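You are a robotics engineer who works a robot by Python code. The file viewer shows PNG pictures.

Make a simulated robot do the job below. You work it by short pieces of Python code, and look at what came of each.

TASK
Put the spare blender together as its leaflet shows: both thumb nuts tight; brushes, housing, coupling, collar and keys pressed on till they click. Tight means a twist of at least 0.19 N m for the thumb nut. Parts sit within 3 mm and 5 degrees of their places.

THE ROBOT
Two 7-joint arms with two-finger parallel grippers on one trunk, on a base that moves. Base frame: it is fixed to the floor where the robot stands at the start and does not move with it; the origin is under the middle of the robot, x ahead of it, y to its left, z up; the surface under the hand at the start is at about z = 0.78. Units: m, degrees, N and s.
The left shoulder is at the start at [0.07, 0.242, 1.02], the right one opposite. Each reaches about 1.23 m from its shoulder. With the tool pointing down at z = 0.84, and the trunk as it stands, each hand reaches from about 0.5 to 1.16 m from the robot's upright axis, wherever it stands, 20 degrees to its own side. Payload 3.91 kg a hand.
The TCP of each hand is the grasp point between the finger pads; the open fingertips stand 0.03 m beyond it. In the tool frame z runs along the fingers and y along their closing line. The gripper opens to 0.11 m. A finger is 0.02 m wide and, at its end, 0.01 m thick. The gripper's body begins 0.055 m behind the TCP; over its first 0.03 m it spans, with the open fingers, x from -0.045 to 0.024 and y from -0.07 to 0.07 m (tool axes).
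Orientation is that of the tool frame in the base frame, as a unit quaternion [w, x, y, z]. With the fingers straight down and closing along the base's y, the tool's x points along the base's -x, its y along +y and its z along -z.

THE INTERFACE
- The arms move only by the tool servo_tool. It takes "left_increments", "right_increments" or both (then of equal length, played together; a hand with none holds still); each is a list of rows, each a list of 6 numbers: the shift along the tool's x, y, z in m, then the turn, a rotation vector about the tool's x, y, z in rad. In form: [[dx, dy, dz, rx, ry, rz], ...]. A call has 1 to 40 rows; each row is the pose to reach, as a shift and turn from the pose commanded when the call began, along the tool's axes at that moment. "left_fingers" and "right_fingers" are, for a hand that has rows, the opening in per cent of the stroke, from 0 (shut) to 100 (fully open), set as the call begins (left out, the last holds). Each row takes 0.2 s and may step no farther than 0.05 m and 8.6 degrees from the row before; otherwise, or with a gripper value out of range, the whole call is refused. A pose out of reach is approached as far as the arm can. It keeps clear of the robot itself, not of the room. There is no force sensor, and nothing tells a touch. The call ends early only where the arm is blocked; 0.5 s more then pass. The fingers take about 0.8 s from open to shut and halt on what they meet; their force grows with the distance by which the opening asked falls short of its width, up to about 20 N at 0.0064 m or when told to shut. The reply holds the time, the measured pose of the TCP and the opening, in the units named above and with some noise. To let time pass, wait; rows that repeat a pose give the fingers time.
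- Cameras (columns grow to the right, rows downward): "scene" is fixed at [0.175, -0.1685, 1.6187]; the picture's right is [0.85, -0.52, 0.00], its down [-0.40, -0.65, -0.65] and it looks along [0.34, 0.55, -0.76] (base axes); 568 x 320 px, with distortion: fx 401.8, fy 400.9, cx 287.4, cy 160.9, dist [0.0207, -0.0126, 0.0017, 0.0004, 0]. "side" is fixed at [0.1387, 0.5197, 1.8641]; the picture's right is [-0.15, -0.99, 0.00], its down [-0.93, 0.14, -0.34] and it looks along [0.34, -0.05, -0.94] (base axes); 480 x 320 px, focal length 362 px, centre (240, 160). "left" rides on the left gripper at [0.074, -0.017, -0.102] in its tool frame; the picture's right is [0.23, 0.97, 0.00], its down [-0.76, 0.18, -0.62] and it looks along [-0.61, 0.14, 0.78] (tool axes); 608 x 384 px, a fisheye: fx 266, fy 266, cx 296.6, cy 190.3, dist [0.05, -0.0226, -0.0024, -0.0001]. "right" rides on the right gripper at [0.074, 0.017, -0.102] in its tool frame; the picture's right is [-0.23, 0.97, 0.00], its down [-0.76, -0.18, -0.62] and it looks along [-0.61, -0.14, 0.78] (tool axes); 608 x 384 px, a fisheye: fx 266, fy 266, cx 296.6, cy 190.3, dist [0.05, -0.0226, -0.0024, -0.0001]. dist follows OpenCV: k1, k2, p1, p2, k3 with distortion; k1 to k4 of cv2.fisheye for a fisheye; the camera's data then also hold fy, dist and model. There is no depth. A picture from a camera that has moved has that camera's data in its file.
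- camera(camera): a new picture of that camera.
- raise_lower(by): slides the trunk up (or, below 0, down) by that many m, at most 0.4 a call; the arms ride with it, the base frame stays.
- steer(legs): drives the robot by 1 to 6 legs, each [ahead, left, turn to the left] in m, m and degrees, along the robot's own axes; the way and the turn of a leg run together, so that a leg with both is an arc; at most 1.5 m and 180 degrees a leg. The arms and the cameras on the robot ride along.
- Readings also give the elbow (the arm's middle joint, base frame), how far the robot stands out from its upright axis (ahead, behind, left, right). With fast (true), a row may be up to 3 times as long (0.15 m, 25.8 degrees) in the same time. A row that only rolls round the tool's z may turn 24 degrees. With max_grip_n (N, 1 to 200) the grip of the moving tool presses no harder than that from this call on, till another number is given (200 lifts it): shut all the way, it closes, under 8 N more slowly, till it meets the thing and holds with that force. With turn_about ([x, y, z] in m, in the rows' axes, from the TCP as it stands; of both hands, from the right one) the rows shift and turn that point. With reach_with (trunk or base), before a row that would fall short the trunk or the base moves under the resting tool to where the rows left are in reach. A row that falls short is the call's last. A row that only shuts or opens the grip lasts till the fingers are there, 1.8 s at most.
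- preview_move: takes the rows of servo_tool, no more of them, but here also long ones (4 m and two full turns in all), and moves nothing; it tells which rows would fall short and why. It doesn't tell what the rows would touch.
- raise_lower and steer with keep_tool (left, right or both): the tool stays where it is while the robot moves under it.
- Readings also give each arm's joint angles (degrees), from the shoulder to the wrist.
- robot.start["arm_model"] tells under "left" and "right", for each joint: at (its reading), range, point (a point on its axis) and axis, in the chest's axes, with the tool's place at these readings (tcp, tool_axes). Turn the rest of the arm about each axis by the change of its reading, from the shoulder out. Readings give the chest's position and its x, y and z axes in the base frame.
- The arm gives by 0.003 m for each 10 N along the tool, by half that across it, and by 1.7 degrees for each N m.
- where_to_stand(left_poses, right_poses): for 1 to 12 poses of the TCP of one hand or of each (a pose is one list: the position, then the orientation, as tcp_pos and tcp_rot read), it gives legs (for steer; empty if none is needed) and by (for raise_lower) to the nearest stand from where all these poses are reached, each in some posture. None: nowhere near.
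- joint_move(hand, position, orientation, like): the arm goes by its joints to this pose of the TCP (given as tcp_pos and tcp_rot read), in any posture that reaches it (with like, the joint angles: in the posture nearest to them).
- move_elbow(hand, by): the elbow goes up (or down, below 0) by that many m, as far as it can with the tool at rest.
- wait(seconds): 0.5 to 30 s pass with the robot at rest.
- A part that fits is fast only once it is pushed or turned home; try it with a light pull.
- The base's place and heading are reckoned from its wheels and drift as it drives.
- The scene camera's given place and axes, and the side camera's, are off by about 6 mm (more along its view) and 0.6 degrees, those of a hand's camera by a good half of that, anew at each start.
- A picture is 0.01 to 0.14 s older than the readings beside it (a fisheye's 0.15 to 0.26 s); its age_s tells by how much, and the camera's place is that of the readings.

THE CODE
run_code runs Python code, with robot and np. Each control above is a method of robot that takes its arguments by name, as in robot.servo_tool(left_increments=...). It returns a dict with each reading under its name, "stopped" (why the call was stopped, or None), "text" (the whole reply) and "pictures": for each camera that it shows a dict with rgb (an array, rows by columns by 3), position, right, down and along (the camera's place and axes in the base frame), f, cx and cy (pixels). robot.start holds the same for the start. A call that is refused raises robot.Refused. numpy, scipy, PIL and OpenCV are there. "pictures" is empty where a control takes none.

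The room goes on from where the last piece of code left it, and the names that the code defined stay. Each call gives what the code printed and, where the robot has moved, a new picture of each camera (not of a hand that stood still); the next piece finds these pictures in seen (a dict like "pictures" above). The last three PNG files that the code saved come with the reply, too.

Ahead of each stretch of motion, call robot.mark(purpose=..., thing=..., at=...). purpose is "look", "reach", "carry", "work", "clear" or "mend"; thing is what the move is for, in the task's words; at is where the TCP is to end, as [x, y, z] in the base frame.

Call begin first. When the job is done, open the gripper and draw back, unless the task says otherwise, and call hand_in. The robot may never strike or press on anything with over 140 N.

Request:
begin()

```text
The code runs in /workdir/runs/start0.
time_s: 0.0
left_tcp_pos: [0.4536, 0.6705, 1.0187]
left_tcp_rot: [-0.001, 0.0, 1.0, 0.0]
left_grip_width: 0.11
left_joint angles: [-63.4, 79.2, 90.8, 118.3, 98.6, -115.7, 19.4]
left_elbow: [0.0142, 0.7819, 0.9895]
right_tcp_pos: [0.7359, 0.0791, 1.0732]
right_tcp_rot: [0.0, 0.0, 1.0, -0.001]
right_grip_width: 0.1101
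right_joint angles: [91.8, 16.0, -64.8, 93.1, 93.0, -115.3, 78.0]
right_elbow: [0.5963, -0.3609, 1.0531]
trunk travel left (down, up): [-0.465, 0.475]
robot x, y, heading: [-0.0005, 0.0024, -0.0]
stands out: [0.79, 0.27, 0.86, 0.443]
chest position: [0.0082, 0.0048, 1.0189]
chest axes: [[1.0, 0.0, -0.0073], [0.0, 1.0, -0.0046], [0.0073, 0.0046, 1.0]]
at 0 s; pictures: scene, right, left, side
```

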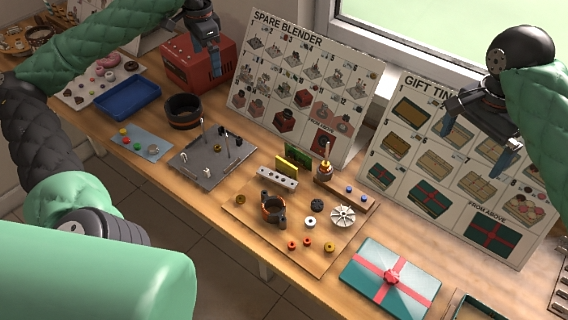

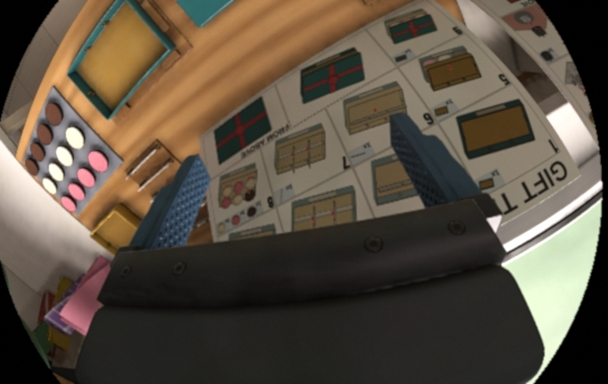

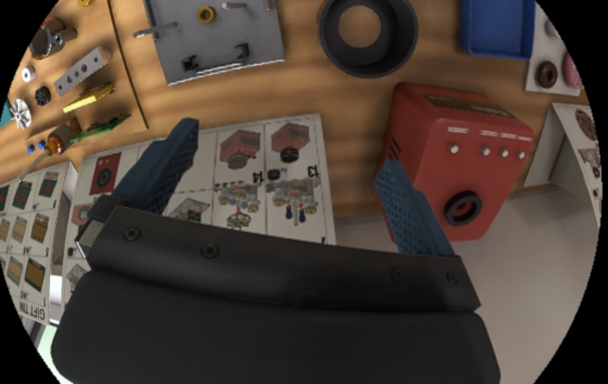

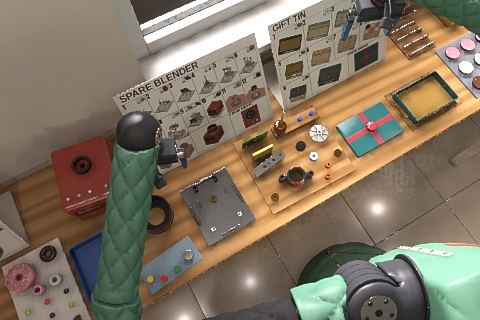

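```python
import cv2, os
from PIL import Image
print(robot.start.keys())
for k,v in robot.start['pictures'].items():
    print(k,{a:(b if a!='rgb' else b.shape) for a,b in v.items()})
print(robot.start['arm_model'])
def crop(p,x0,y0,x1,y1,s,name):
    im=p['rgb'] if isinstance(p,dict) else p
    c=im[y0:y1,x0:x1]
    c=cv2.resize(c,None,fx=s,fy=s,interpolation=cv2.INTER_CUBIC)
    Image.fromarray(c).save(name)
P=robot.start['pictures']
crop(P['scene'],215,0,395,175,6,'a.png')
crop(P['scene'],100,80,400,290,4,'b.png')
crop(P['side'],110,20,370,300,4,'c.png')
print(os.listdir('.'))
```

```text
dict_keys(['stopped', 'text', 'time_s', 'left_tcp_pos', 'left_tcp_rot', 'left_grip_width', 'left_joint angles', 'left_elbow', 'right_tcp_pos', 'right_tcp_rot', 'right_grip_width', 'right_joint angles', 'right_elbow', 'trunk travel left (down, up)', 'robot x, y, heading', 'stands out', 'chest position', 'chest axes', 'pictures', 'arm_model'])
scene {'position': array([ 0.175 , -0.1685,  1.6187]), 'right': array([ 0.8512, -0.5248,  0.    ]), 'down': array([-0.3984, -0.6462, -0.651 ]), 'along': array([ 0.3416,  0.5541, -0.7591]), 'f': 401.8, 'cx': 287.4, 'cy': 160.9, 'fy': 400.9, 'dist': array([ 0.0207, -0.0126,  0.0017,  0.0004,  0.    ]), 'model': 'radial', 'age_s': 0.064, 'rgb': (320, 568, 3)}
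right {'position': array([0.6638, 0.0969, 1.1762]), 'right': array([ 0.228 ,  0.9736, -0.0031]), 'down': array([ 0.762 , -0.1765,  0.623 ]), 'along': array([ 0.606 , -0.1444, -0.7822]), 'f': 266.0, 'cx': 296.6, 'cy': 190.3, 'fy': 266.0, 'dist': array([ 0.05  , -0.0226, -0.0024, -0.0001]), 'model': 'fisheye', 'age_s': 0.167, 'rgb': (384, 608, 3)}
left {'position': array([0.3806, 0.6543, 1.1196]), 'right': array([-2.272e-01,  9.739e-01, -1.000e-04]), 'down': array([0.7628, 0.178 , 0.6217]), 'along': array([ 0.6054,  0.1412, -0.7833]), 'f': 266.0, 'cx': 296.6, 'cy': 190.3, 'fy': 266.0, 'dist': array([ 0.05  , -0.0226, -0.0024, -0.0001]), 'model': 'fisheye', 'age_s': 0.215, 'rgb': (384, 608, 3)}
side {'position': array([0.1387, 0.5197, 1.8641]), 'right': array([-0.1475, -0.9891,  0.    ]), 'down': array([-0.929 ,  0.1385, -0.3433]), 'along': array([ 0.3396, -0.0506, -0.9392]), 'f': 362.0, 'cx': 240.0, 'cy': 160.0, 'age_s': 0.075, 'rgb': (320, 480, 3)}
{'left': {'at': [-63.42, 79.24, 90.82, 118.27, 98.63, -115.71, 19.39], 'range': [[-66.0, 170.0], [-23.0, 147.0], [-147.0, 147.0], [2.0, 144.0], [-164.0, 164.0], [-115.0, 115.0], [-172.0, 172.0]], 'point': [[0.0625, 0.1512, 0.0019], [0.0625, 0.2378, 0.0023], [0.0355, 0.3972, -0.0107], [0.0048, 0.7761, -0.024], [0.1494, 0.7631, 0.0522], [0.4359, 0.6603, 0.2025], [0.4366, 0.6608, 0.1475]], 'axis': [[0.0, -1.0, -0.0046], [0.454, 0.0041, -0.891], [0.1663, -0.9828, 0.0802], [0.4666, 0.0068, -0.8845], [-0.8439, 0.3029, -0.4428], [-0.332, -0.9432, -0.0126], [-0.0136, -0.0085, 0.9999]], 'slides': [False, False, False, False, False, False, False], 'tcp': [0.4385, 0.6619, 0.0125], 'tool_axes': [[-0.9999, 0.0002, -0.0136], [0.0, 1.0, 0.0085], [0.0136, 0.0085, -0.9999]]}, 'right': {'at': [91.8, 16.02, -64.79, 93.07, 93.02, -115.28, 78.04],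 'range': [[-66.0, 170.0], [-23.0, 147.0], [-147.0, 147.0], [2.0, 144.0], [-164.0, 164.0], [-115.0, 115.0], [-172.0, 172.0]], 'point': [[0.0625, -0.1606, 0.0005], [0.0625, -0.2472, 0.0001], [0.2183, -0.292, 0.0059], [0.5906, -0.3643, 0.0358], [0.6556, -0.2321, 0.1078], [0.7171, 0.0671, 0.256], [0.7179, 0.0675, 0.201]], 'axis': [[0.0, -1.0, -0.0046], [0.0388, 0.0046, -0.9992], [0.9605, -0.2761, 0.036], [-0.1525, -0.4135, 0.8976], [0.1813, 0.8812, 0.4367], [0.9782, -0.2072, 0.0121], [0.014, 0.0079, -0.9999]], 'slides': [False, False, False, False, False, False, False], 'tcp': [0.7198, 0.0686, 0.0661], 'tool_axes': [[-0.9999, 0.0001, -0.014], [0.0, 1.0, 0.0079], [0.014, 0.0079, -0.9999]]}}
['now.json', '.link', '.new', 'a.png', '.mark', 'c.png', '.shown', 'printed.txt', 'pics', 'b.png']
at 0 s; pictures: a.png, b.png, c.png
```

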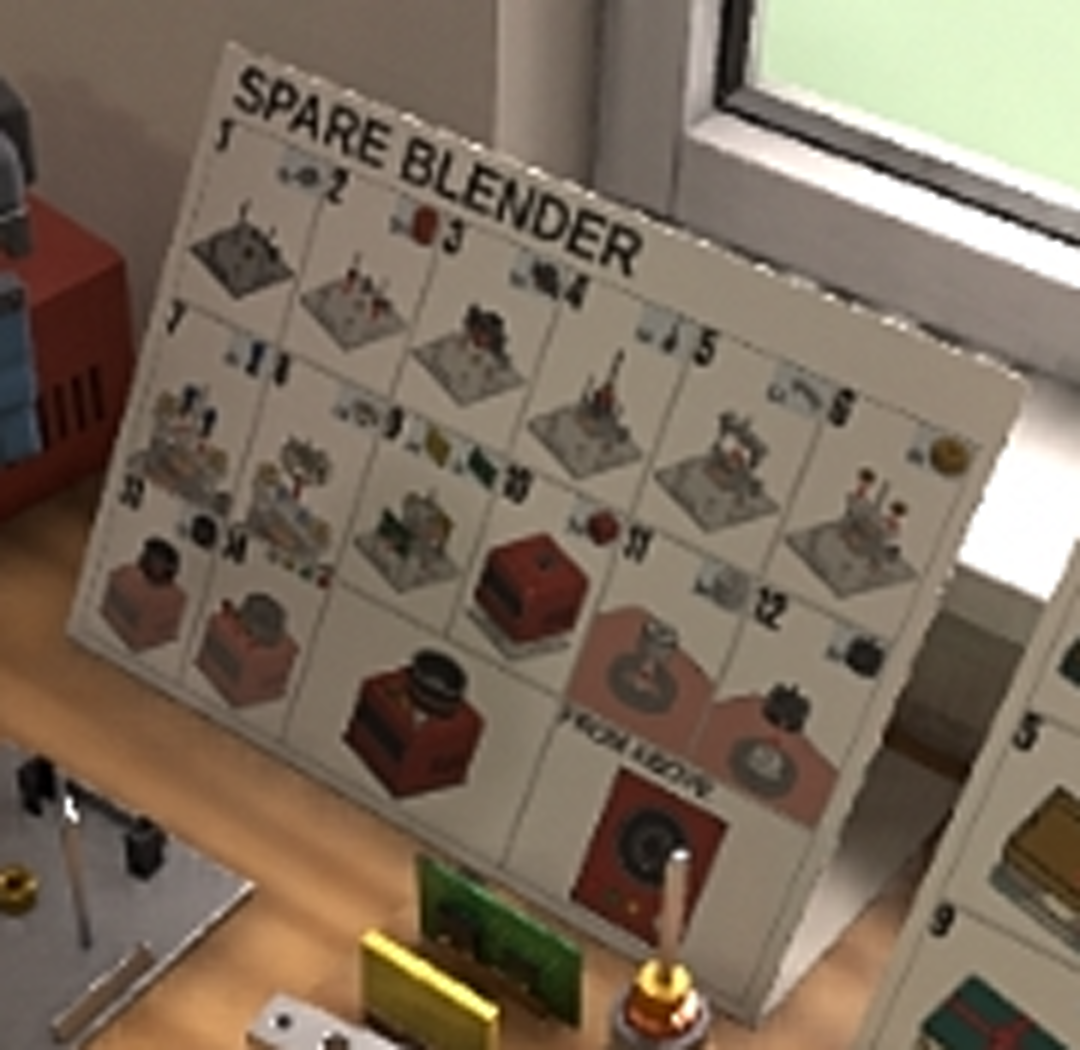

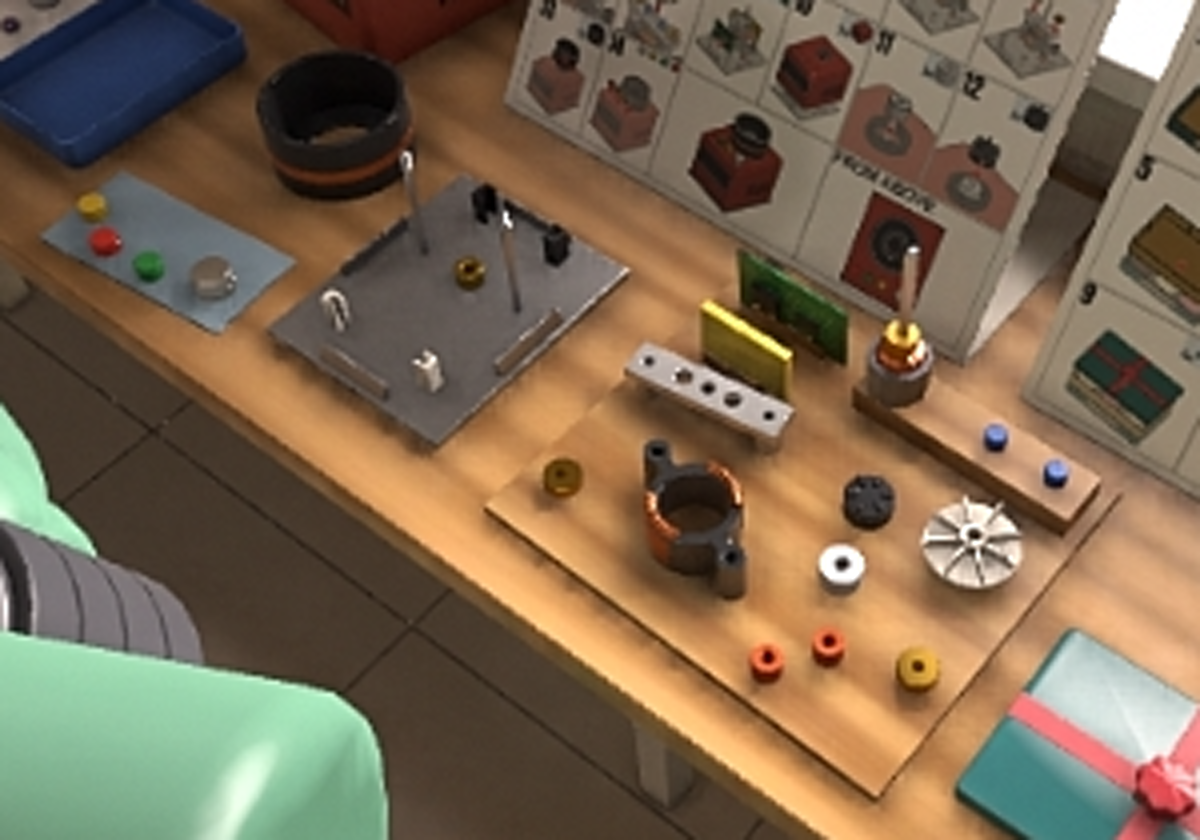

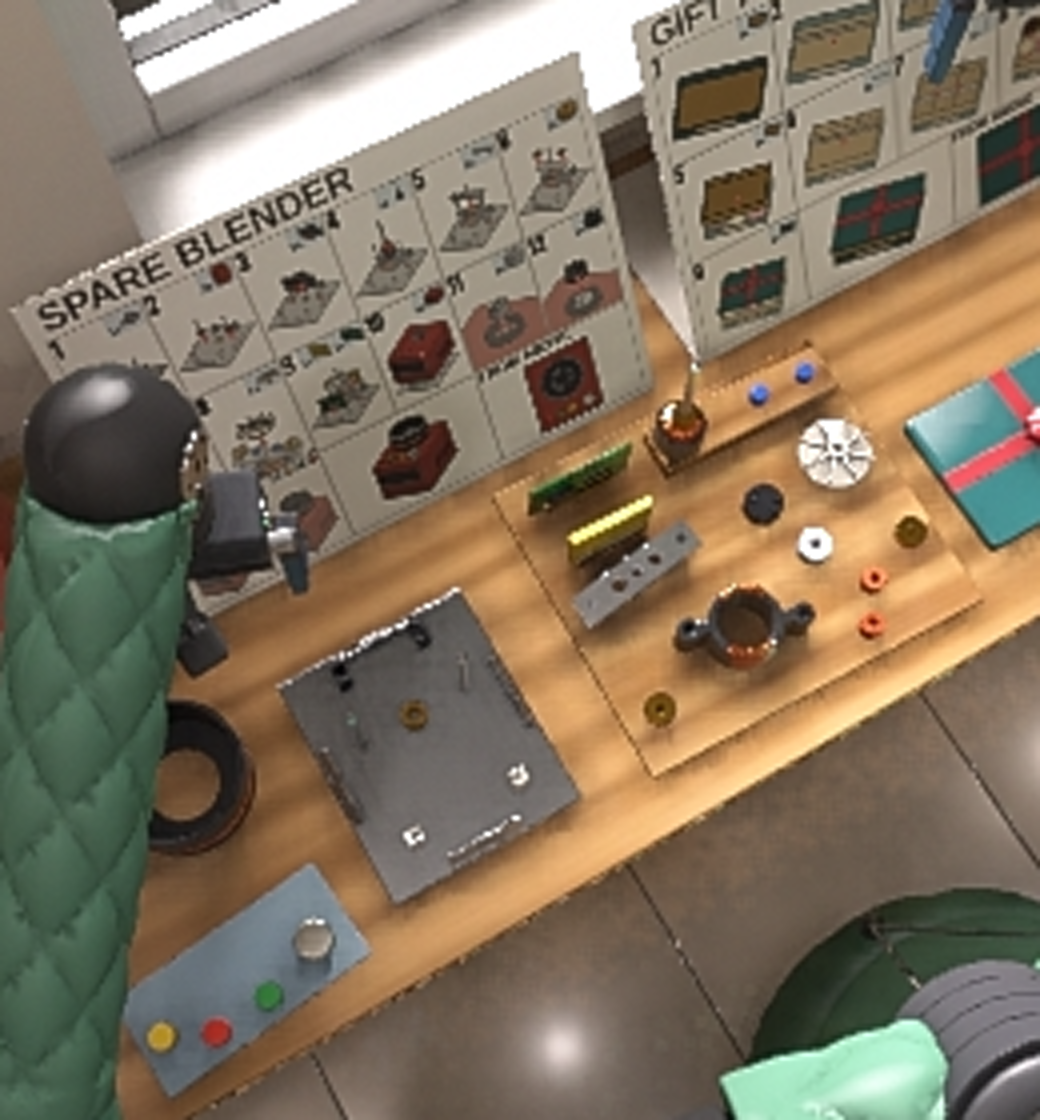

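```python
import time
def grab(cam,n=6):
    acc=None
    for i in range(n):
        r=robot.camera(camera=cam)
        p=r['pictures'][cam]
        a=p['rgb'].astype(np.float32)
        acc=a if acc is None else acc+a
    q=dict(p); q['rgb']=np.clip(acc/n+0.5,0,255).astype(np.uint8); q['rd']={k:v for k,v in r.items() if k not in('pictures','text')}
    return q
t=time.time()
G0={c:grab(c,8) for c in ['scene','side','left','right']}
print(time.time()-t, G0['left']['rd'])
def Rcam(p): return np.array([p['right'],p['down'],p['along']],float)
def ray(p,u,v):
    K=np.array([[p['f'],0,p['cx']],[0,p.get('fy',p['f']),p['cy']],[0,0,1.]])
    uv=np.array([[[u,v]]],float)
    m=p.get('model')
    if m=='fisheye':
        x=(u-p['cx'])/p['f'];y=(v-p['cy'])/p.get('fy',p['f']); td=np.hypot(x,y); k=p['dist']; th=td
        for _ in range(20):
            f=th*(1+k[0]*th**2+k[1]*th**4+k[2]*th**6+k[3]*th**8)-td
            df=1+3*k[0]*th**2+5*k[1]*th**4+7*k[2]*th**6+9*k[3]*th**8
            th-=f/df
        d=np.array([x/td*np.sin(th),y/td*np.sin(th),np.cos(th)]) if td>1e-9 else np.array([0,0,1.])
    else:
        if m=='radial': n=cv2.undistortPoints(uv,K,np.array(p['dist'],float))[0,0]
        else: n=np.array([(u-p['cx'])/p['f'],(v-p['cy'])/p['f']])
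        d=np.array([n[0],n[1],1.]); d/=np.linalg.norm(d)
    return Rcam(p).T@d
def proj(p,X):
    X=np.asarray(X,float); sh=X.shape[:-1]; X=X.reshape(-1,3)
    c=(X-np.array(p['position']))@Rcam(p).T
    m=p.get('model'); fy=p.get('fy',p['f'])
    if m=='fisheye':
        r=np.hypot(c[:,0],c[:,1])+1e-12; th=np.arctan2(r,c[:,2]); k=p['dist']
        td=th*(1+k[0]*th**2+k[1]*th**4+k[2]*th**6+k[3]*th**8)
        x=c[:,0]/r*td; y=c[:,1]/r*td
    else:
        x=c[:,0]/c[:,2]; y=c[:,1]/c[:,2]
        if m=='radial':
            k1,k2,p1,p2,k3=p['dist']; r2=x*x+y*y; f=1+k1*r2+k2*r2**2+k3*r2**3
            x,y=x*f+2*p1*x*y+p2*(r2+2*x*x), y*f+p1*(r2+2*y*y)+2*p2*x*y
    return np.stack([x*p['f']+p['cx'],y*fy+p['cy']],-1).reshape(sh+(2,))
def onz(p,u,v,z):
    d=ray(p,u,v); o=np.array(p['position']); return o+d*(z-o[2])/d[2]
def tri(obs):
    A=np.zeros((3,3));b=np.zeros(3)
    for p,u,v in obs:
        d=ray(p,u,v); M=np.eye(3)-np.outer(d,d); A+=M; b+=M@np.array(p['position'])
    X=np.linalg.solve(A,b)
    return X,[np.round(proj(p,X)-[u,v],1) for p,u,v in obs]
def rect(p,O,U,V,w,h,res):
    xs=(np.arange(int(w/res))+.5)*res; ys=(np.arange(int(h/res))+.5)*res
    X=np.array(O)+xs[None,:,None]*np.array(U)+ys[:,None,None]*np.array(V)
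    uv=proj(p,X).astype(np.float32)
    return cv2.remap(p['rgb'],uv[...,0],uv[...,1],cv2.INTER_CUBIC)
def cp(x,y,x0,y0,s): return ((x+.5)/s-.5+x0,(y+.5)/s-.5+y0)
sc,sd,lf=G0['scene'],G0['side'],G0['left']
for n,a,b in [('TL',(228,42),(12,308)),('TR',(1025,375),(577,55)),('BR',(757,1022),(652,392))]:
    print(n,tri([(sc,*cp(*a,215,0,6)),(sd,*cp(*b,110,20,4))]))
for n,a,b in [('plate far R',(628,270),(458,590)),('plate near R',(435,445),(580,797)),('plate near L',(270,333),(397,903)),('plate far L',(462,175),(277,686)),('board nearL',(487,510),(655,775)),('board nearR',(877,797),(981,598)),('bush',(470,270),(414,714)),('mat',(222,328),(370,948))]:
    print(n,tri([(sc,*cp(*a,100,80,4)),(sd,*cp(*b,110,20,4))]))
crop(lf,0,0,608,260,2,'a.png')
```

```text
12.029151439666748 {'stopped': None, 'taken': ''}
TL (array([0.64407127, 0.77048264, 1.05671539]), [array([ 0.9, -0.7]), array([0.1, 1.2])])
TR (array([0.78812161, 0.38470886, 1.05378696]), [array([ 0.6, -0.6]), array([-0.1,  0.7])])
BR (array([0.65431924, 0.33414912, 0.79211017]), [array([ 0.8, -0.6]), array([0. , 0.8])])
plate far R (array([0.50111882, 0.51481289, 0.80355534]), [array([ 1.4, -1. ]), array([0.2, 1.5])])
plate near R (array([0.32710454, 0.44712135, 0.80355786]), [array([ 2.1, -1.3]), array([0.3, 2. ])])
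plate near L (array([0.27161966, 0.58916511, 0.80390501]), [array([ 1.8, -1. ]), array([0.3, 1.9])])
plate far L (array([0.4442532 , 0.65994063, 0.80442067]), [array([ 1.6, -1. ]), array([0.2, 1.8])])
board nearL (array([0.33531642, 0.38904581, 0.79843321]), [array([ 2.4, -1.5]), array([0.4, 2.3])])
board nearR (array([0.43534954, 0.11302675, 0.79393631]), [array([ 2.7, -1.9]), array([0.3, 2.3])])
bush (array([0.40491063, 0.55984107, 0.8168104 ]), [array([ 1.5, -1. ]), array([0.2, 1.6])])
mat (array([0.24491776, 0.61205322, 0.80160286]), [array([ 1.4, -0.8]), array([0.2, 1.5])])
at 0 s; pictures: a.png
```

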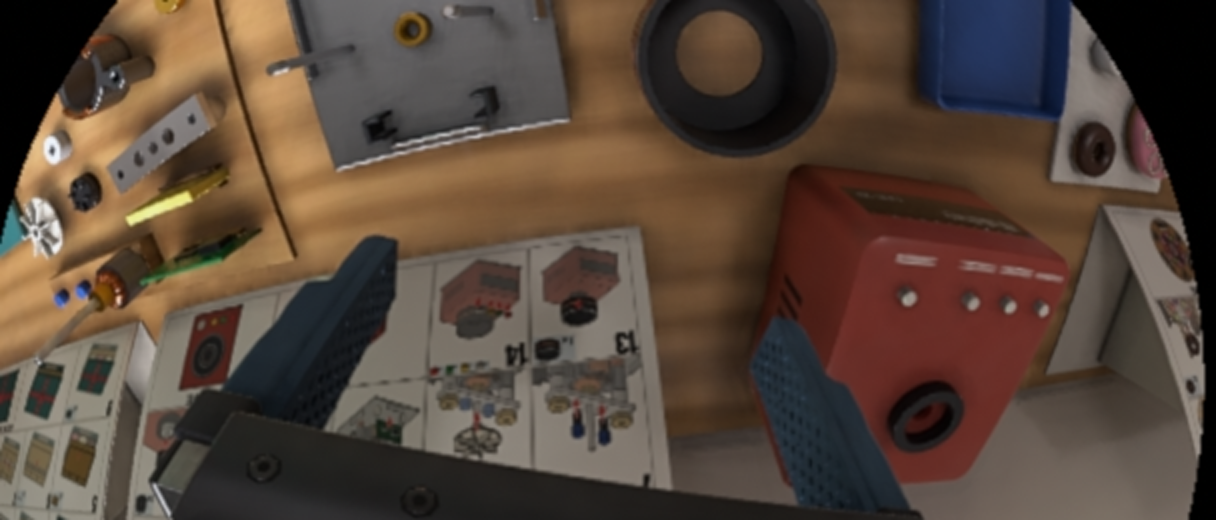

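```python
TL=np.array([0.644,0.7705,1.056]);TR=np.array([0.788,0.3847,1.055]);BR=np.array([0.6543,0.334,0.792])
U=(TR-TL);W=np.linalg.norm(U);U/=W;V=BR-TR;H=np.linalg.norm(V);V/=H
print(W,H,U,V,U@V)
Image.fromarray(rect(sc,TL-0.01*U-0.01*V,U,V,W+.02,H+.02,0.00035)).save('a.png')
Image.fromarray(rect(lf,TL-0.01*U+0.1*V,U,V,W/2+.02,H-.08,0.00025)).save('b.png')
a=np.radians(21);E1=np.array([np.cos(a),np.sin(a),0]);E2=np.array([-np.sin(a),np.cos(a),0])
Image.fromarray(rect(sd,E1*0.95+E2*0.85+np.array([0,0,0.80]),-E2,-E1,1.0,0.6,0.0007)).save('c.png')
from scipy.spatial.transform import Rotation as Rot
def q2R(q): return Rot.from_quat([q[1],q[2],q[3],q[0]]).as_matrix()
def R2q(R):
    q=Rot.from_matrix(R).as_quat(); return [float(q[3]),float(q[0]),float(q[1]),float(q[2])]
Rz=lambda d: Rot.from_euler('z',d,degrees=True).as_matrix()
R0=np.diag([-1.,1,-1])
def down(yaw): return Rz(yaw)@R0
pts=[[0.39,0.55,0.82],[0.39,0.55,1.05],[0.46,0.17,0.81],[0.58,0.2,0.82],[0.36,0.37,0.81],[0.2,0.72,0.8],[0.5,0.87,0.95]]
print(robot.where_to_stand(left_poses=[p+R2q(down(21)) for p in pts]))
```

```text
0.4117992714903706 0.29935794627836415 [ 0.34968493 -0.93686421 -0.00242837] [-0.44662252 -0.16936247 -0.87854691] 0.004625903246916832
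{'stopped': None, 'text': 'legs: [[-0.075, 0.0, 0.0]]\nby: 0.1', 'legs': [[-0.075, 0.0, 0.0]], 'by': 0.1, 'pictures': {}}
at 0 s; pictures: scene, side, a.png, b.png, c.png
```

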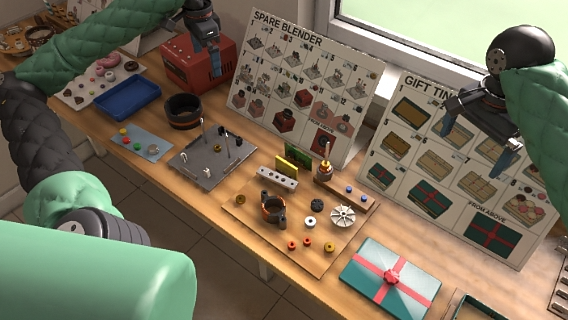

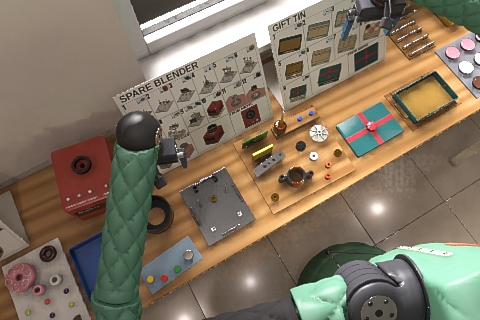

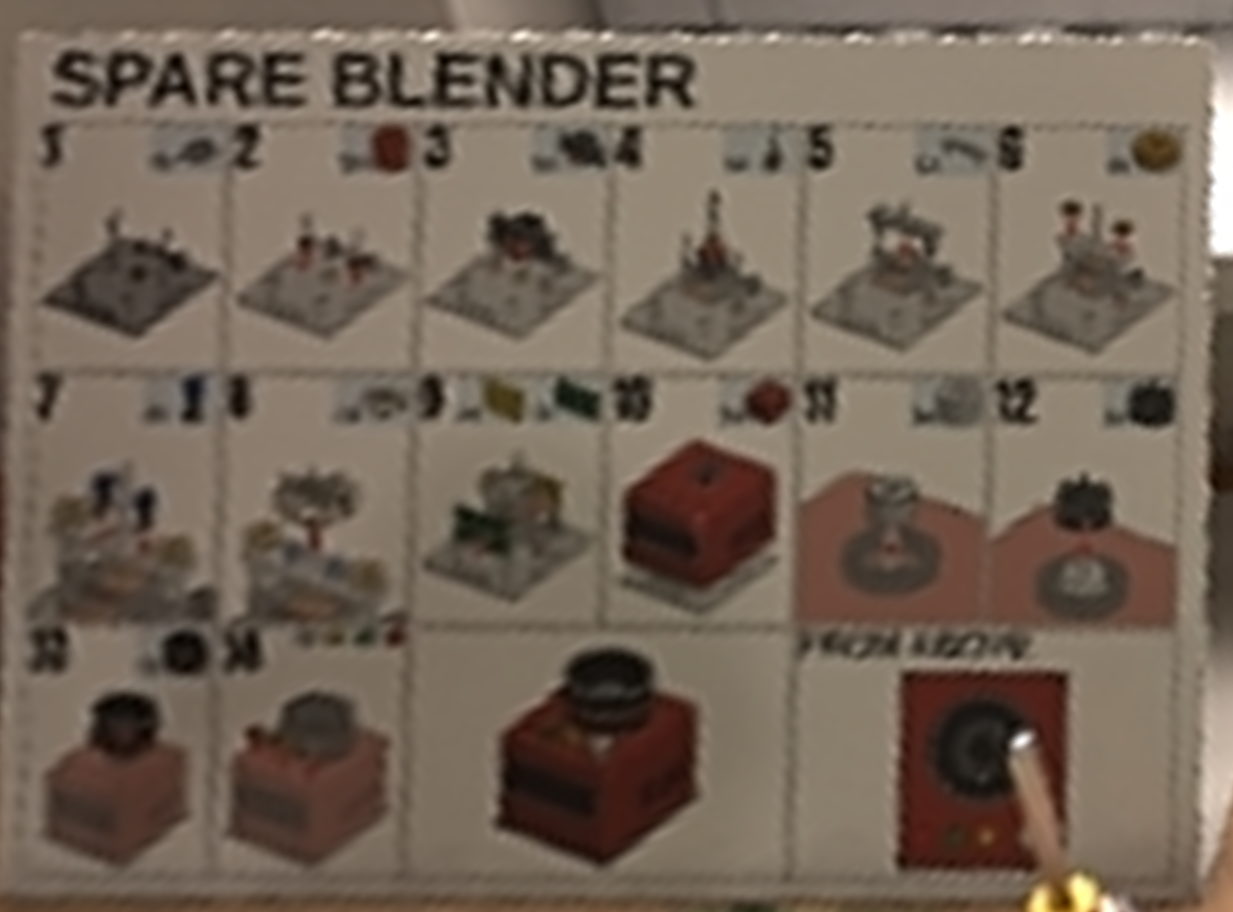

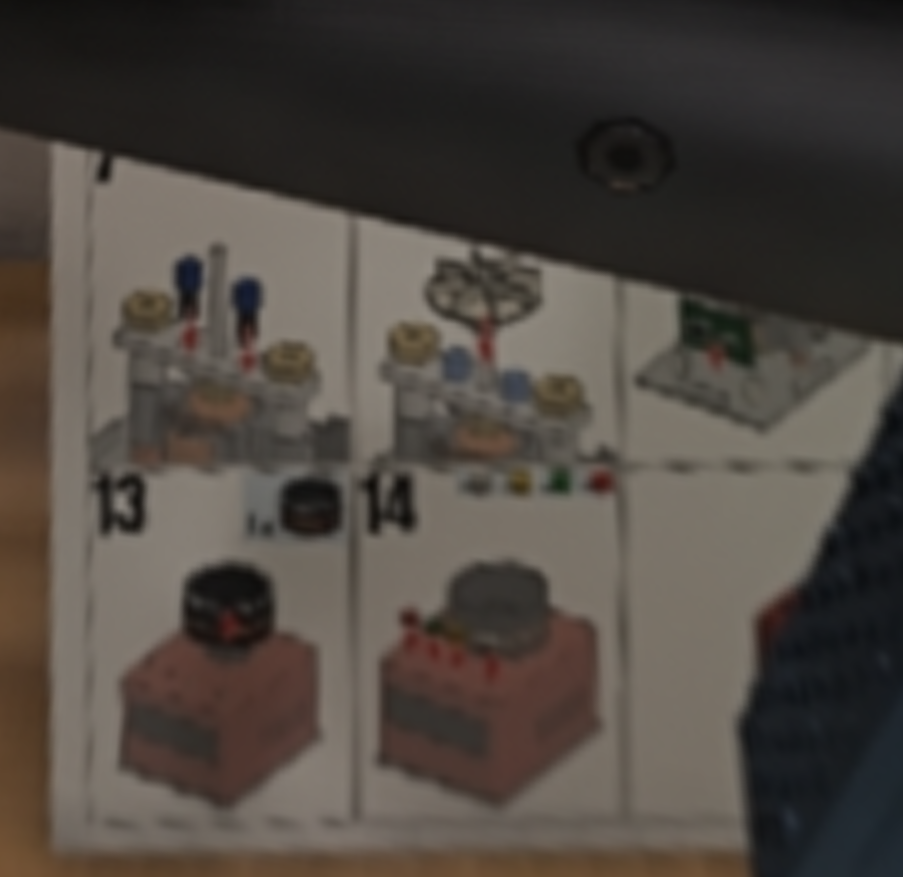

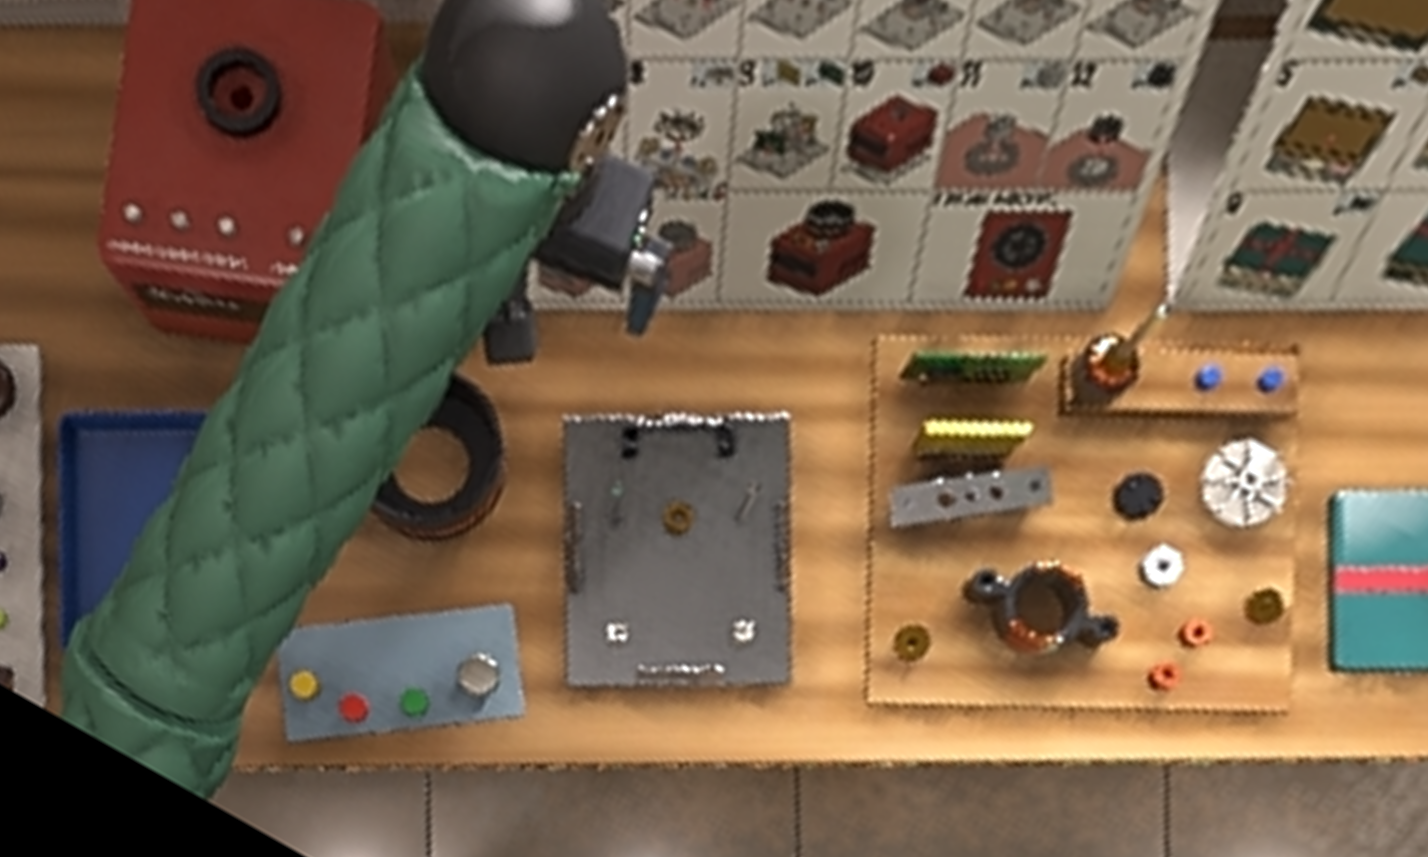

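```python
for c in ['left','right']:
    L=[robot.camera(camera=c) for i in range(6)]
    for r in L:
        p=r['pictures'][c]; print(c,p['position'],p['right'],p['along'],p['age_s'])
print(L[0]['text'], L[0].keys())
print(os.listdir('pics')[:10]); 
print([m for m in dir(robot) if not m.startswith('_')])
print(robot.start['text'])
```

```text
left [0.3806 0.6543 1.1196] [-2.272e-01  9.739e-01 -1.000e-04] [ 0.6054  0.1412 -0.7833] 0.215
left [0.3806 0.6543 1.1196] [-2.272e-01  9.739e-01 -1.000e-04] [ 0.6054  0.1412 -0.7833] 0.215
left [0.3806 0.6543 1.1196] [-2.272e-01  9.739e-01 -1.000e-04] [ 0.6054  0.1412 -0.7833] 0.215
left [0.3806 0.6543 1.1196] [-2.272e-01  9.739e-01 -1.000e-04] [ 0.6054  0.1412 -0.7833] 0.215
left [0.3806 0.6543 1.1196] [-2.272e-01  9.739e-01 -1.000e-04] [ 0.6054  0.1412 -0.7833] 0.215
left [0.3806 0.6543 1.1196] [-2.272e-01  9.739e-01 -1.000e-04] [ 0.6054  0.1412 -0.7833] 0.215
right [0.6638 0.0969 1.1762] [ 0.228   0.9736 -0.0031] [ 0.606  -0.1444 -0.7822] 0.167
right [0.6638 0.0969 1.1762] [ 0.228   0.9736 -0.0031] [ 0.606  -0.1444 -0.7822] 0.167
right [0.6638 0.0969 1.1762] [ 0.228   0.9736 -0.0031] [ 0.606  -0.1444 -0.7822] 0.167
right [0.6638 0.0969 1.1762] [ 0.228   0.9736 -0.0031] [ 0.606  -0.1444 -0.7822] 0.167
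right [0.6638 0.0969 1.1762] [ 0.228   0.9736 -0.0031] [ 0.606  -0.1444 -0.7822] 0.167
right [0.6638 0.0969 1.1762] [ 0.228   0.9736 -0.0031] [ 0.606  -0.1444 -0.7822] 0.167
taken dict_keys(['stopped', 'text', 'taken', 'pictures'])
['001_scene.png', '001_right.png', '012_side.png', '028_right.json', '025_left.png', '014_side.png', '043_right.json', '011_side.png', '024_left.png', '010_side.png']
['Refused', 'start']
time_s: 0.0
left_tcp_pos: [0.4536, 0.6705, 1.0187]
left_tcp_rot: [-0.001, 0.0, 1.0, 0.0]
left_grip_width: 0.11
left_joint angles: [-63.4, 79.2, 90.8, 118.3, 98.6, -115.7, 19.4]
left_elbow: [0.0142, 0.7819, 0.9895]
right_tcp_pos: [0.7359, 0.0791, 1.0732]
right_tcp_rot: [0.0, 0.0, 1.0, -0.001]
right_grip_width: 0.1101
right_joint angles: [91.8, 16.0, -64.8, 93.1, 93.0, -115.3, 78.0]
right_elbow: [0.5963, -0.3609, 1.0531]
trunk travel left (down, up): [-0.465, 0.475]
robot x, y, heading: [-0.0005, 0.0024, -0.0]
stands out: [0.79, 0.27, 0.86, 0.443]
chest position: [0.0082, 0.0048, 1.0189]
chest axes: [[1.0, 0.0, -0.0073], [0.0, 1.0, -0.0046], [0.0073, 0.0046, 1.0]]
at 0 s; pictures: none, as the robot has not moved
```

```python
a_=L[0]['pictures']['right']['rgb'].astype(float); b_=L[1]['pictures']['right']['rgb'].astype(float)
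print('grain',np.std(a_-b_))
print(open('pics/028_right.json').read())
AM=robot.start['arm_model']
def fk(hand,q):
    m=AM[hand]; R=np.eye(3); t=np.zeros(3); pts=[]
    for i in range(7):
        ax=np.array(m['axis'][i]);ax=ax/np.linalg.norm(ax); p=np.array(m['point'][i])
        pts.append(R@p+t)
        Ri=Rot.from_rotvec(ax*np.radians(q[i]-m['at'][i])).as_matrix()
        t=R@(p-Ri@p)+t; R=R@Ri
    return R@np.array(m['tcp'])+t, R@np.array(m['tool_axes']).T, pts
from scipy.optimize import least_squares
def ik(hand,p,Rt,q0,w=1e-4):
    rg=np.array(AM[hand]['range'],float)
    q0=np.clip(q0,rg[:,0]+.5,rg[:,1]-.5)
    def f(q):
        a,b,_=fk(hand,q)
        return np.r_[a-p,0.2*Rot.from_matrix(b@Rt.T).as_rotvec(),w*(q-q0)*0.1]
    s=least_squares(f,q0,bounds=(rg[:,0],rg[:,1]))
    return s.x,np.linalg.norm(s.fun[:6])
for (d0,l0,up) in [(-0.05,0.28,0.15),(-0.1,0.3,0.2)]:
    print(d0,l0,up)
    for hand,lst in [('right',[(0.6,0.376,0.82),(0.6,0.376,1.05),(0.48,0.035,0.81),(0.68,0.0,0.83),(0.51,0.376,0.83)]),('left',[(0.47,0.64,0.81),(0.63,0.55,0.82),(0.85,0.68,0.95),(0.6,0.376,1.1)])]:
        for (d,l,z) in lst:
            p=np.array([d-d0-0.008,l-l0,z-1.019-up])
            q,e=ik(hand,p,R0,np.array(AM[hand]['at']))
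            print(hand,(d,l,z),np.round(q),round(e,4),'elbow',np.round(fk(hand,q)[2][3]+[d0,l0,1.019+up],2))
```

```text
grain 3.9655171338526496
{"position": [0.6638, 0.0969, 1.1762], "right": [0.228, 0.9736, -0.0031], "down": [0.762, -0.1765, 0.623], "along": [0.606, -0.1444, -0.7822], "f": 266.0, "cx": 296.6, "cy": 190.3, "fy": 266.0, "dist": [0.05, -0.0226, -0.0024, -0.0001], "model": "fisheye", "age_s": 0.167}
-0.05 0.28 0.15
right (0.6, 0.376, 0.82) [ 68.  20. -83. 105.  70. -95.  83.] 0.0 elbow [ 0.5  -0.11  0.98]
right (0.6, 0.376, 1.05) [  80.   18.  -72.  107.   86. -107.   87.] 0.0 elbow [ 0.53 -0.1   1.09]
right (0.48, 0.035, 0.81) [ 62.  61. -81. 132.  69. -87.  71.] 0.0 elbow [ 0.27 -0.42  1.04]
right (0.68, 0.0, 0.83) [ 67.  53. -77. 107.  75. -89.  53.] 0.0 elbow [ 0.34 -0.38  1.04]
right (0.51, 0.376, 0.83) [ 66.  21. -83. 116.  69. -98.  93.] 0.0 elbow [ 0.49 -0.12  0.96]
left (0.47, 0.64, 0.81) [-66. 112.  38. 132.  77. -62.  62.] 0.0 elbow [0.23 1.01 1.24]
left (0.63, 0.55, 0.82) [-66. 136.  38. 114.  94. -52.  60.] 0.0 elbow [0.39 0.88 1.31]
left (0.85, 0.68, 0.95) [-66. 139.  44.  80. 115. -67.  26.] 0.0 elbow [0.41 0.85 1.32]
left (0.6, 0.376, 1.1) [-66. 140.  75. 117. 107. -83.  73.] 0.0 elbow [0.41 0.84 1.34]
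-0.1 0.3 0.2
right (0.6, 0.376, 0.82) [ 66.  21. -84.  98.  68. -91.  76.] 0.0 elbow [ 0.44 -0.1   1.02]
right (0.6, 0.376, 1.05) [  78.   20.  -74.  103.   82. -104.   80.] 0.0 elbow [ 0.47 -0.1   1.12]
right (0.48, 0.035, 0.81) [ 60.  60. -83. 124.  68. -83.  65.] 0.0 elbow [ 0.23 -0.4   1.07]
right (0.68, 0.0, 0.83) [ 65.  50. -78.  98.  74. -85.  47.] 0.0 elbow [ 0.31 -0.34  1.07]
right (0.51, 0.376, 0.83) [ 64.  22. -85. 110.  67. -94.  85.] 0.0 elbow [ 0.43 -0.12  1.  ]
left (0.47, 0.64, 0.81) [-66. 125.  30. 124.  79. -49.  66.] 0.0 elbow [0.28 0.97 1.33]
left (0.63, 0.55, 0.82) [-66. 147.  30. 106. 103. -40.  56.] 0.0092 elbow [0.4  0.82 1.38]
left (0.85, 0.68, 0.95) [-66. 147.  34.  75. 126. -55.  21.] 0.0188 elbow [0.4  0.81 1.39]
left (0.6, 0.376, 1.1) [-66. 145.  68. 111. 106. -76.  70.] 0.0 elbow [0.39 0.82 1.4 ]
at 0 s; pictures: none, as the robot has not moved
```

```python
def T(X): X=np.asarray(X); return np.array([X@E1,X@E2,X[2]])
def B(d,l,z): return E1*d+E2*l+np.array([0,0,z])
crop(np.clip(sc['rgb'].astype(float)*1.4,0,255).astype(np.uint8),0,0,284,320,3,'a.png')
crop(np.clip(lf['rgb'].astype(float)*1.4,0,255).astype(np.uint8),304,0,608,384,3,'b.png')
for uv in [(0,215),(25,200),(45,180),(100,148),(262,272)]:
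    print(uv,T(onz(sc,*uv,0.0)))
```

```text
(0, 215) [ 1.15003892e-01  1.49925665e+00 -2.22044605e-16]
(25, 200) [0.23241695 1.48709743 0.        ]
(45, 180) [0.35973877 1.52348634 0.        ]
(100, 148) [ 6.62430091e-01  1.48952569e+00 -2.22044605e-16]
(262, 272) [ 6.41634081e-01  3.27822728e-01 -2.22044605e-16]
at 0 s; pictures: a.png, b.png
```

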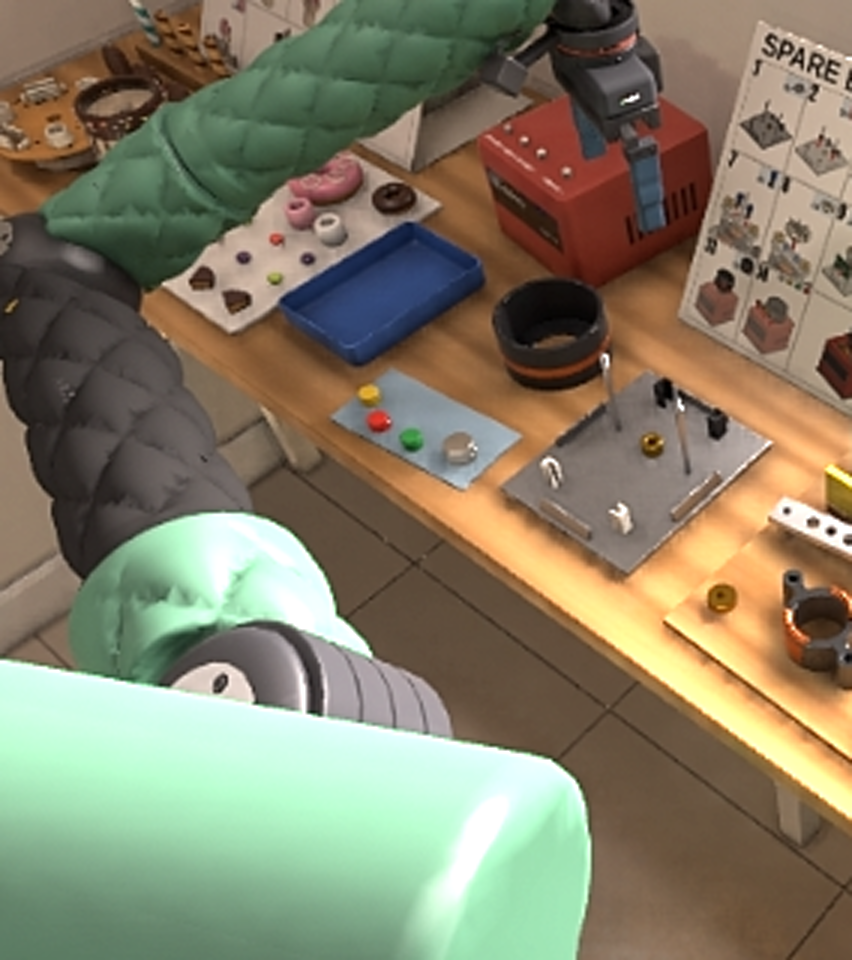

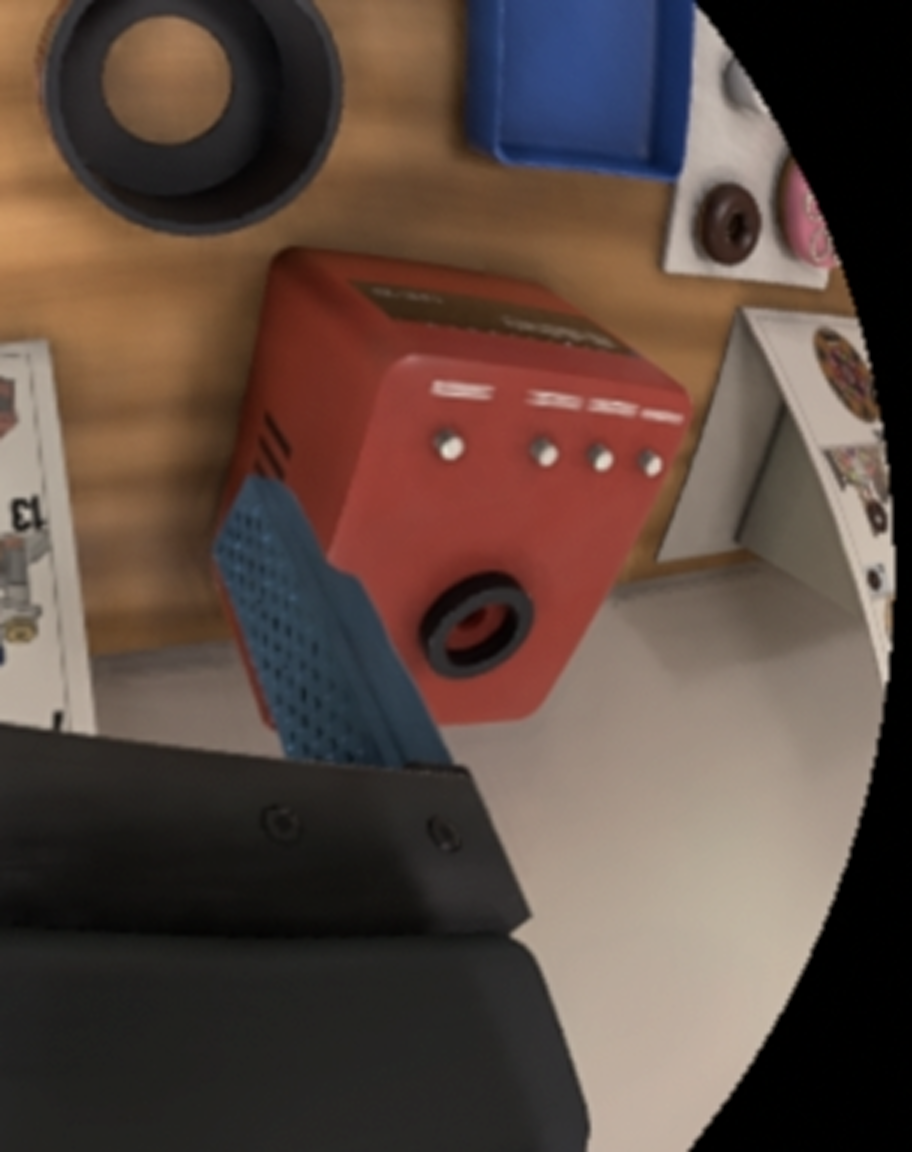

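```python
ST={}
LOG=[]
def upd(r):
    for k,v in r.items():
        if k not in ('pictures',): ST[k]=v
    LOG.append({k:v for k,v in r.items() if k not in ('pictures','text')})
    return r
robot.mark(purpose='reach',thing='spare blender parts',at=[0.477,0.589,1.273])
r=upd(robot.raise_lower(by=0.2)); print(r['text'])
r=upd(robot.steer(legs=[[-0.134,0.282,21.0]])); print(r['text'])
```

```text
time_s: 3.1
left_tcp_pos: [0.4548, 0.6722, 1.2162]
left_tcp_rot: [-0.002, 0.0, 1.0, 0.0]
left_grip_width: 0.11
left_joint angles: [-63.4, 79.2, 90.8, 118.4, 98.8, -115.8, 19.5]
left_elbow: [0.0081, 0.7764, 1.1904]
right_tcp_pos: [0.7369, 0.0794, 1.2725]
right_tcp_rot: [-0.001, 0.0, 1.0, -0.002]
right_grip_width: 0.1101
right_joint angles: [91.9, 16.0, -64.8, 93.1, 93.2, -115.4, 78.2]
right_elbow: [0.5994, -0.3563, 1.2499]
trunk travel left (down, up): [-0.665, 0.275]
robot x, y, heading: [-0.0005, 0.0024, -0.0]
stands out: [0.791, 0.27, 0.861, 0.442]
chest position: [0.0095, 0.0051, 1.2178]
chest axes: [[1.0, 0.0, -0.0076], [0.0, 1.0, -0.0048], [0.0076, 0.0048, 1.0]]
time_s: 5.8
left_tcp_pos: [0.0195, 1.0445, 1.2196]
left_tcp_rot: [-0.001, -0.172, 0.985, 0.0]
left_grip_width: 0.11
left_joint angles: [-63.3, 79.4, 90.9, 118.4, 98.9, -115.9, 19.7]
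left_elbow: [-0.4347, 0.9978, 1.1905]
right_tcp_pos: [0.4859, 0.5821, 1.2717]
right_tcp_rot: [-0.002, -0.172, 0.985, -0.001]
right_grip_width: 0.1101
right_joint angles: [91.8, 16.2, -64.7, 93.2, 93.2, -115.4, 78.1]
right_elbow: [0.5031, 0.1251, 1.2506]
trunk travel left (down, up): [-0.664, 0.276]
robot x, y, heading: [-0.1805, 0.2615, 20.0]
stands out: [0.792, 0.27, 0.86, 0.445]
chest position: [-0.1745, 0.2682, 1.2179]
chest axes: [[0.9403, 0.3401, -0.0081], [-0.3402, 0.9404, -0.0036], [0.0064, 0.0062, 1.0]]
at 6 s; pictures: scene, right, left, side
```

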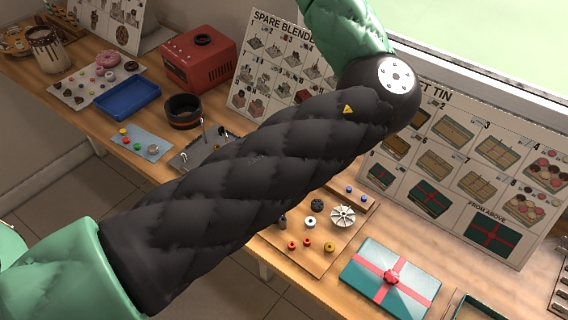

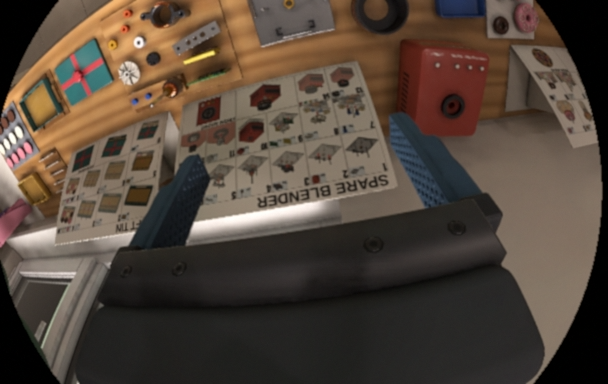

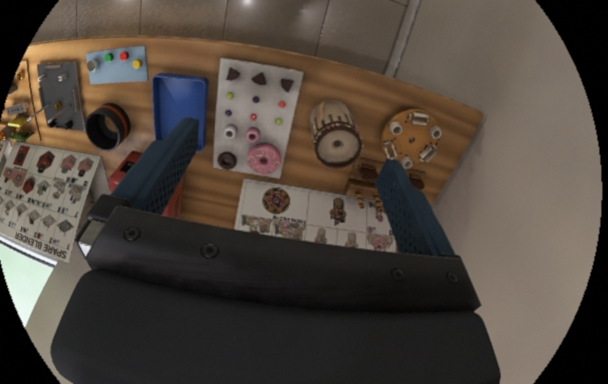

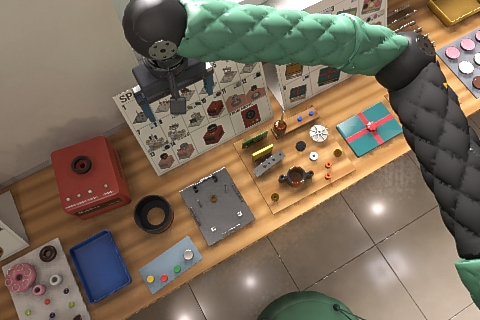

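```python
G1={c:grab(c,4) for c in ['scene','side','left','right']}
for h in ['left','right']:
    for rd,p in [(robot.start,G0[h]),(ST,G1[h])]:
        R=q2R(rd[h+'_tcp_rot']); 
        print(h,np.round(R.T@(p['position']-np.array(rd[h+'_tcp_pos'])),4),np.round((Rcam(p)@R).ravel(),4), p['position'],seen[h]['position'] if h in seen else None)
        cpos=np.array(rd['chest position']);CA=np.array(rd['chest axes']).T
        a,b,_=fk(h,rd[h+'_joint angles']); print('  fk',np.round(cpos+CA@a,4),rd[h+'_tcp_pos'])
```

```text
left [ 0.0732 -0.0162 -0.1008] [ 2.272e-01  9.739e-01  6.000e-04 -7.616e-01  1.780e-01 -6.232e-01
 -6.070e-01  1.412e-01  7.821e-01] [0.3806 0.6543 1.1196] [-0.0448  1.0048  1.3199]
  fk [0.4465 0.6668 1.025 ] [0.4536, 0.6705, 1.0187]
left [ 0.0741 -0.0155 -0.1002] [ 2.279e-01  9.738e-01 -4.000e-04 -7.621e-01  1.781e-01 -6.224e-01
 -6.061e-01  1.422e-01  7.826e-01] [-0.0448  1.0048  1.3199] [-0.0448  1.0048  1.3199]
  fk [0.0134 1.0376 1.2263] [0.0195, 1.0445, 1.2196]
right [ 0.0721  0.0176 -0.103 ] [-0.228   0.9736  0.0012 -0.762  -0.1777 -0.6226 -0.606  -0.1428  0.7825] [0.6638 0.0969 1.1762] [0.413  0.5749 1.3746]
  fk [0.7282 0.0739 1.0793] [0.7359, 0.0791, 1.0732]
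right [ 0.0715  0.0178 -0.1026] [-0.2272  0.9738 -0.001  -0.7619 -0.1784 -0.6226 -0.6066 -0.1407  0.7825] [0.413  0.5749 1.3746] [0.413  0.5749 1.3746]
  fk [0.4796 0.5757 1.2787] [0.4859, 0.5821, 1.2717]
at 6 s; pictures: none, as the robot has not moved
```

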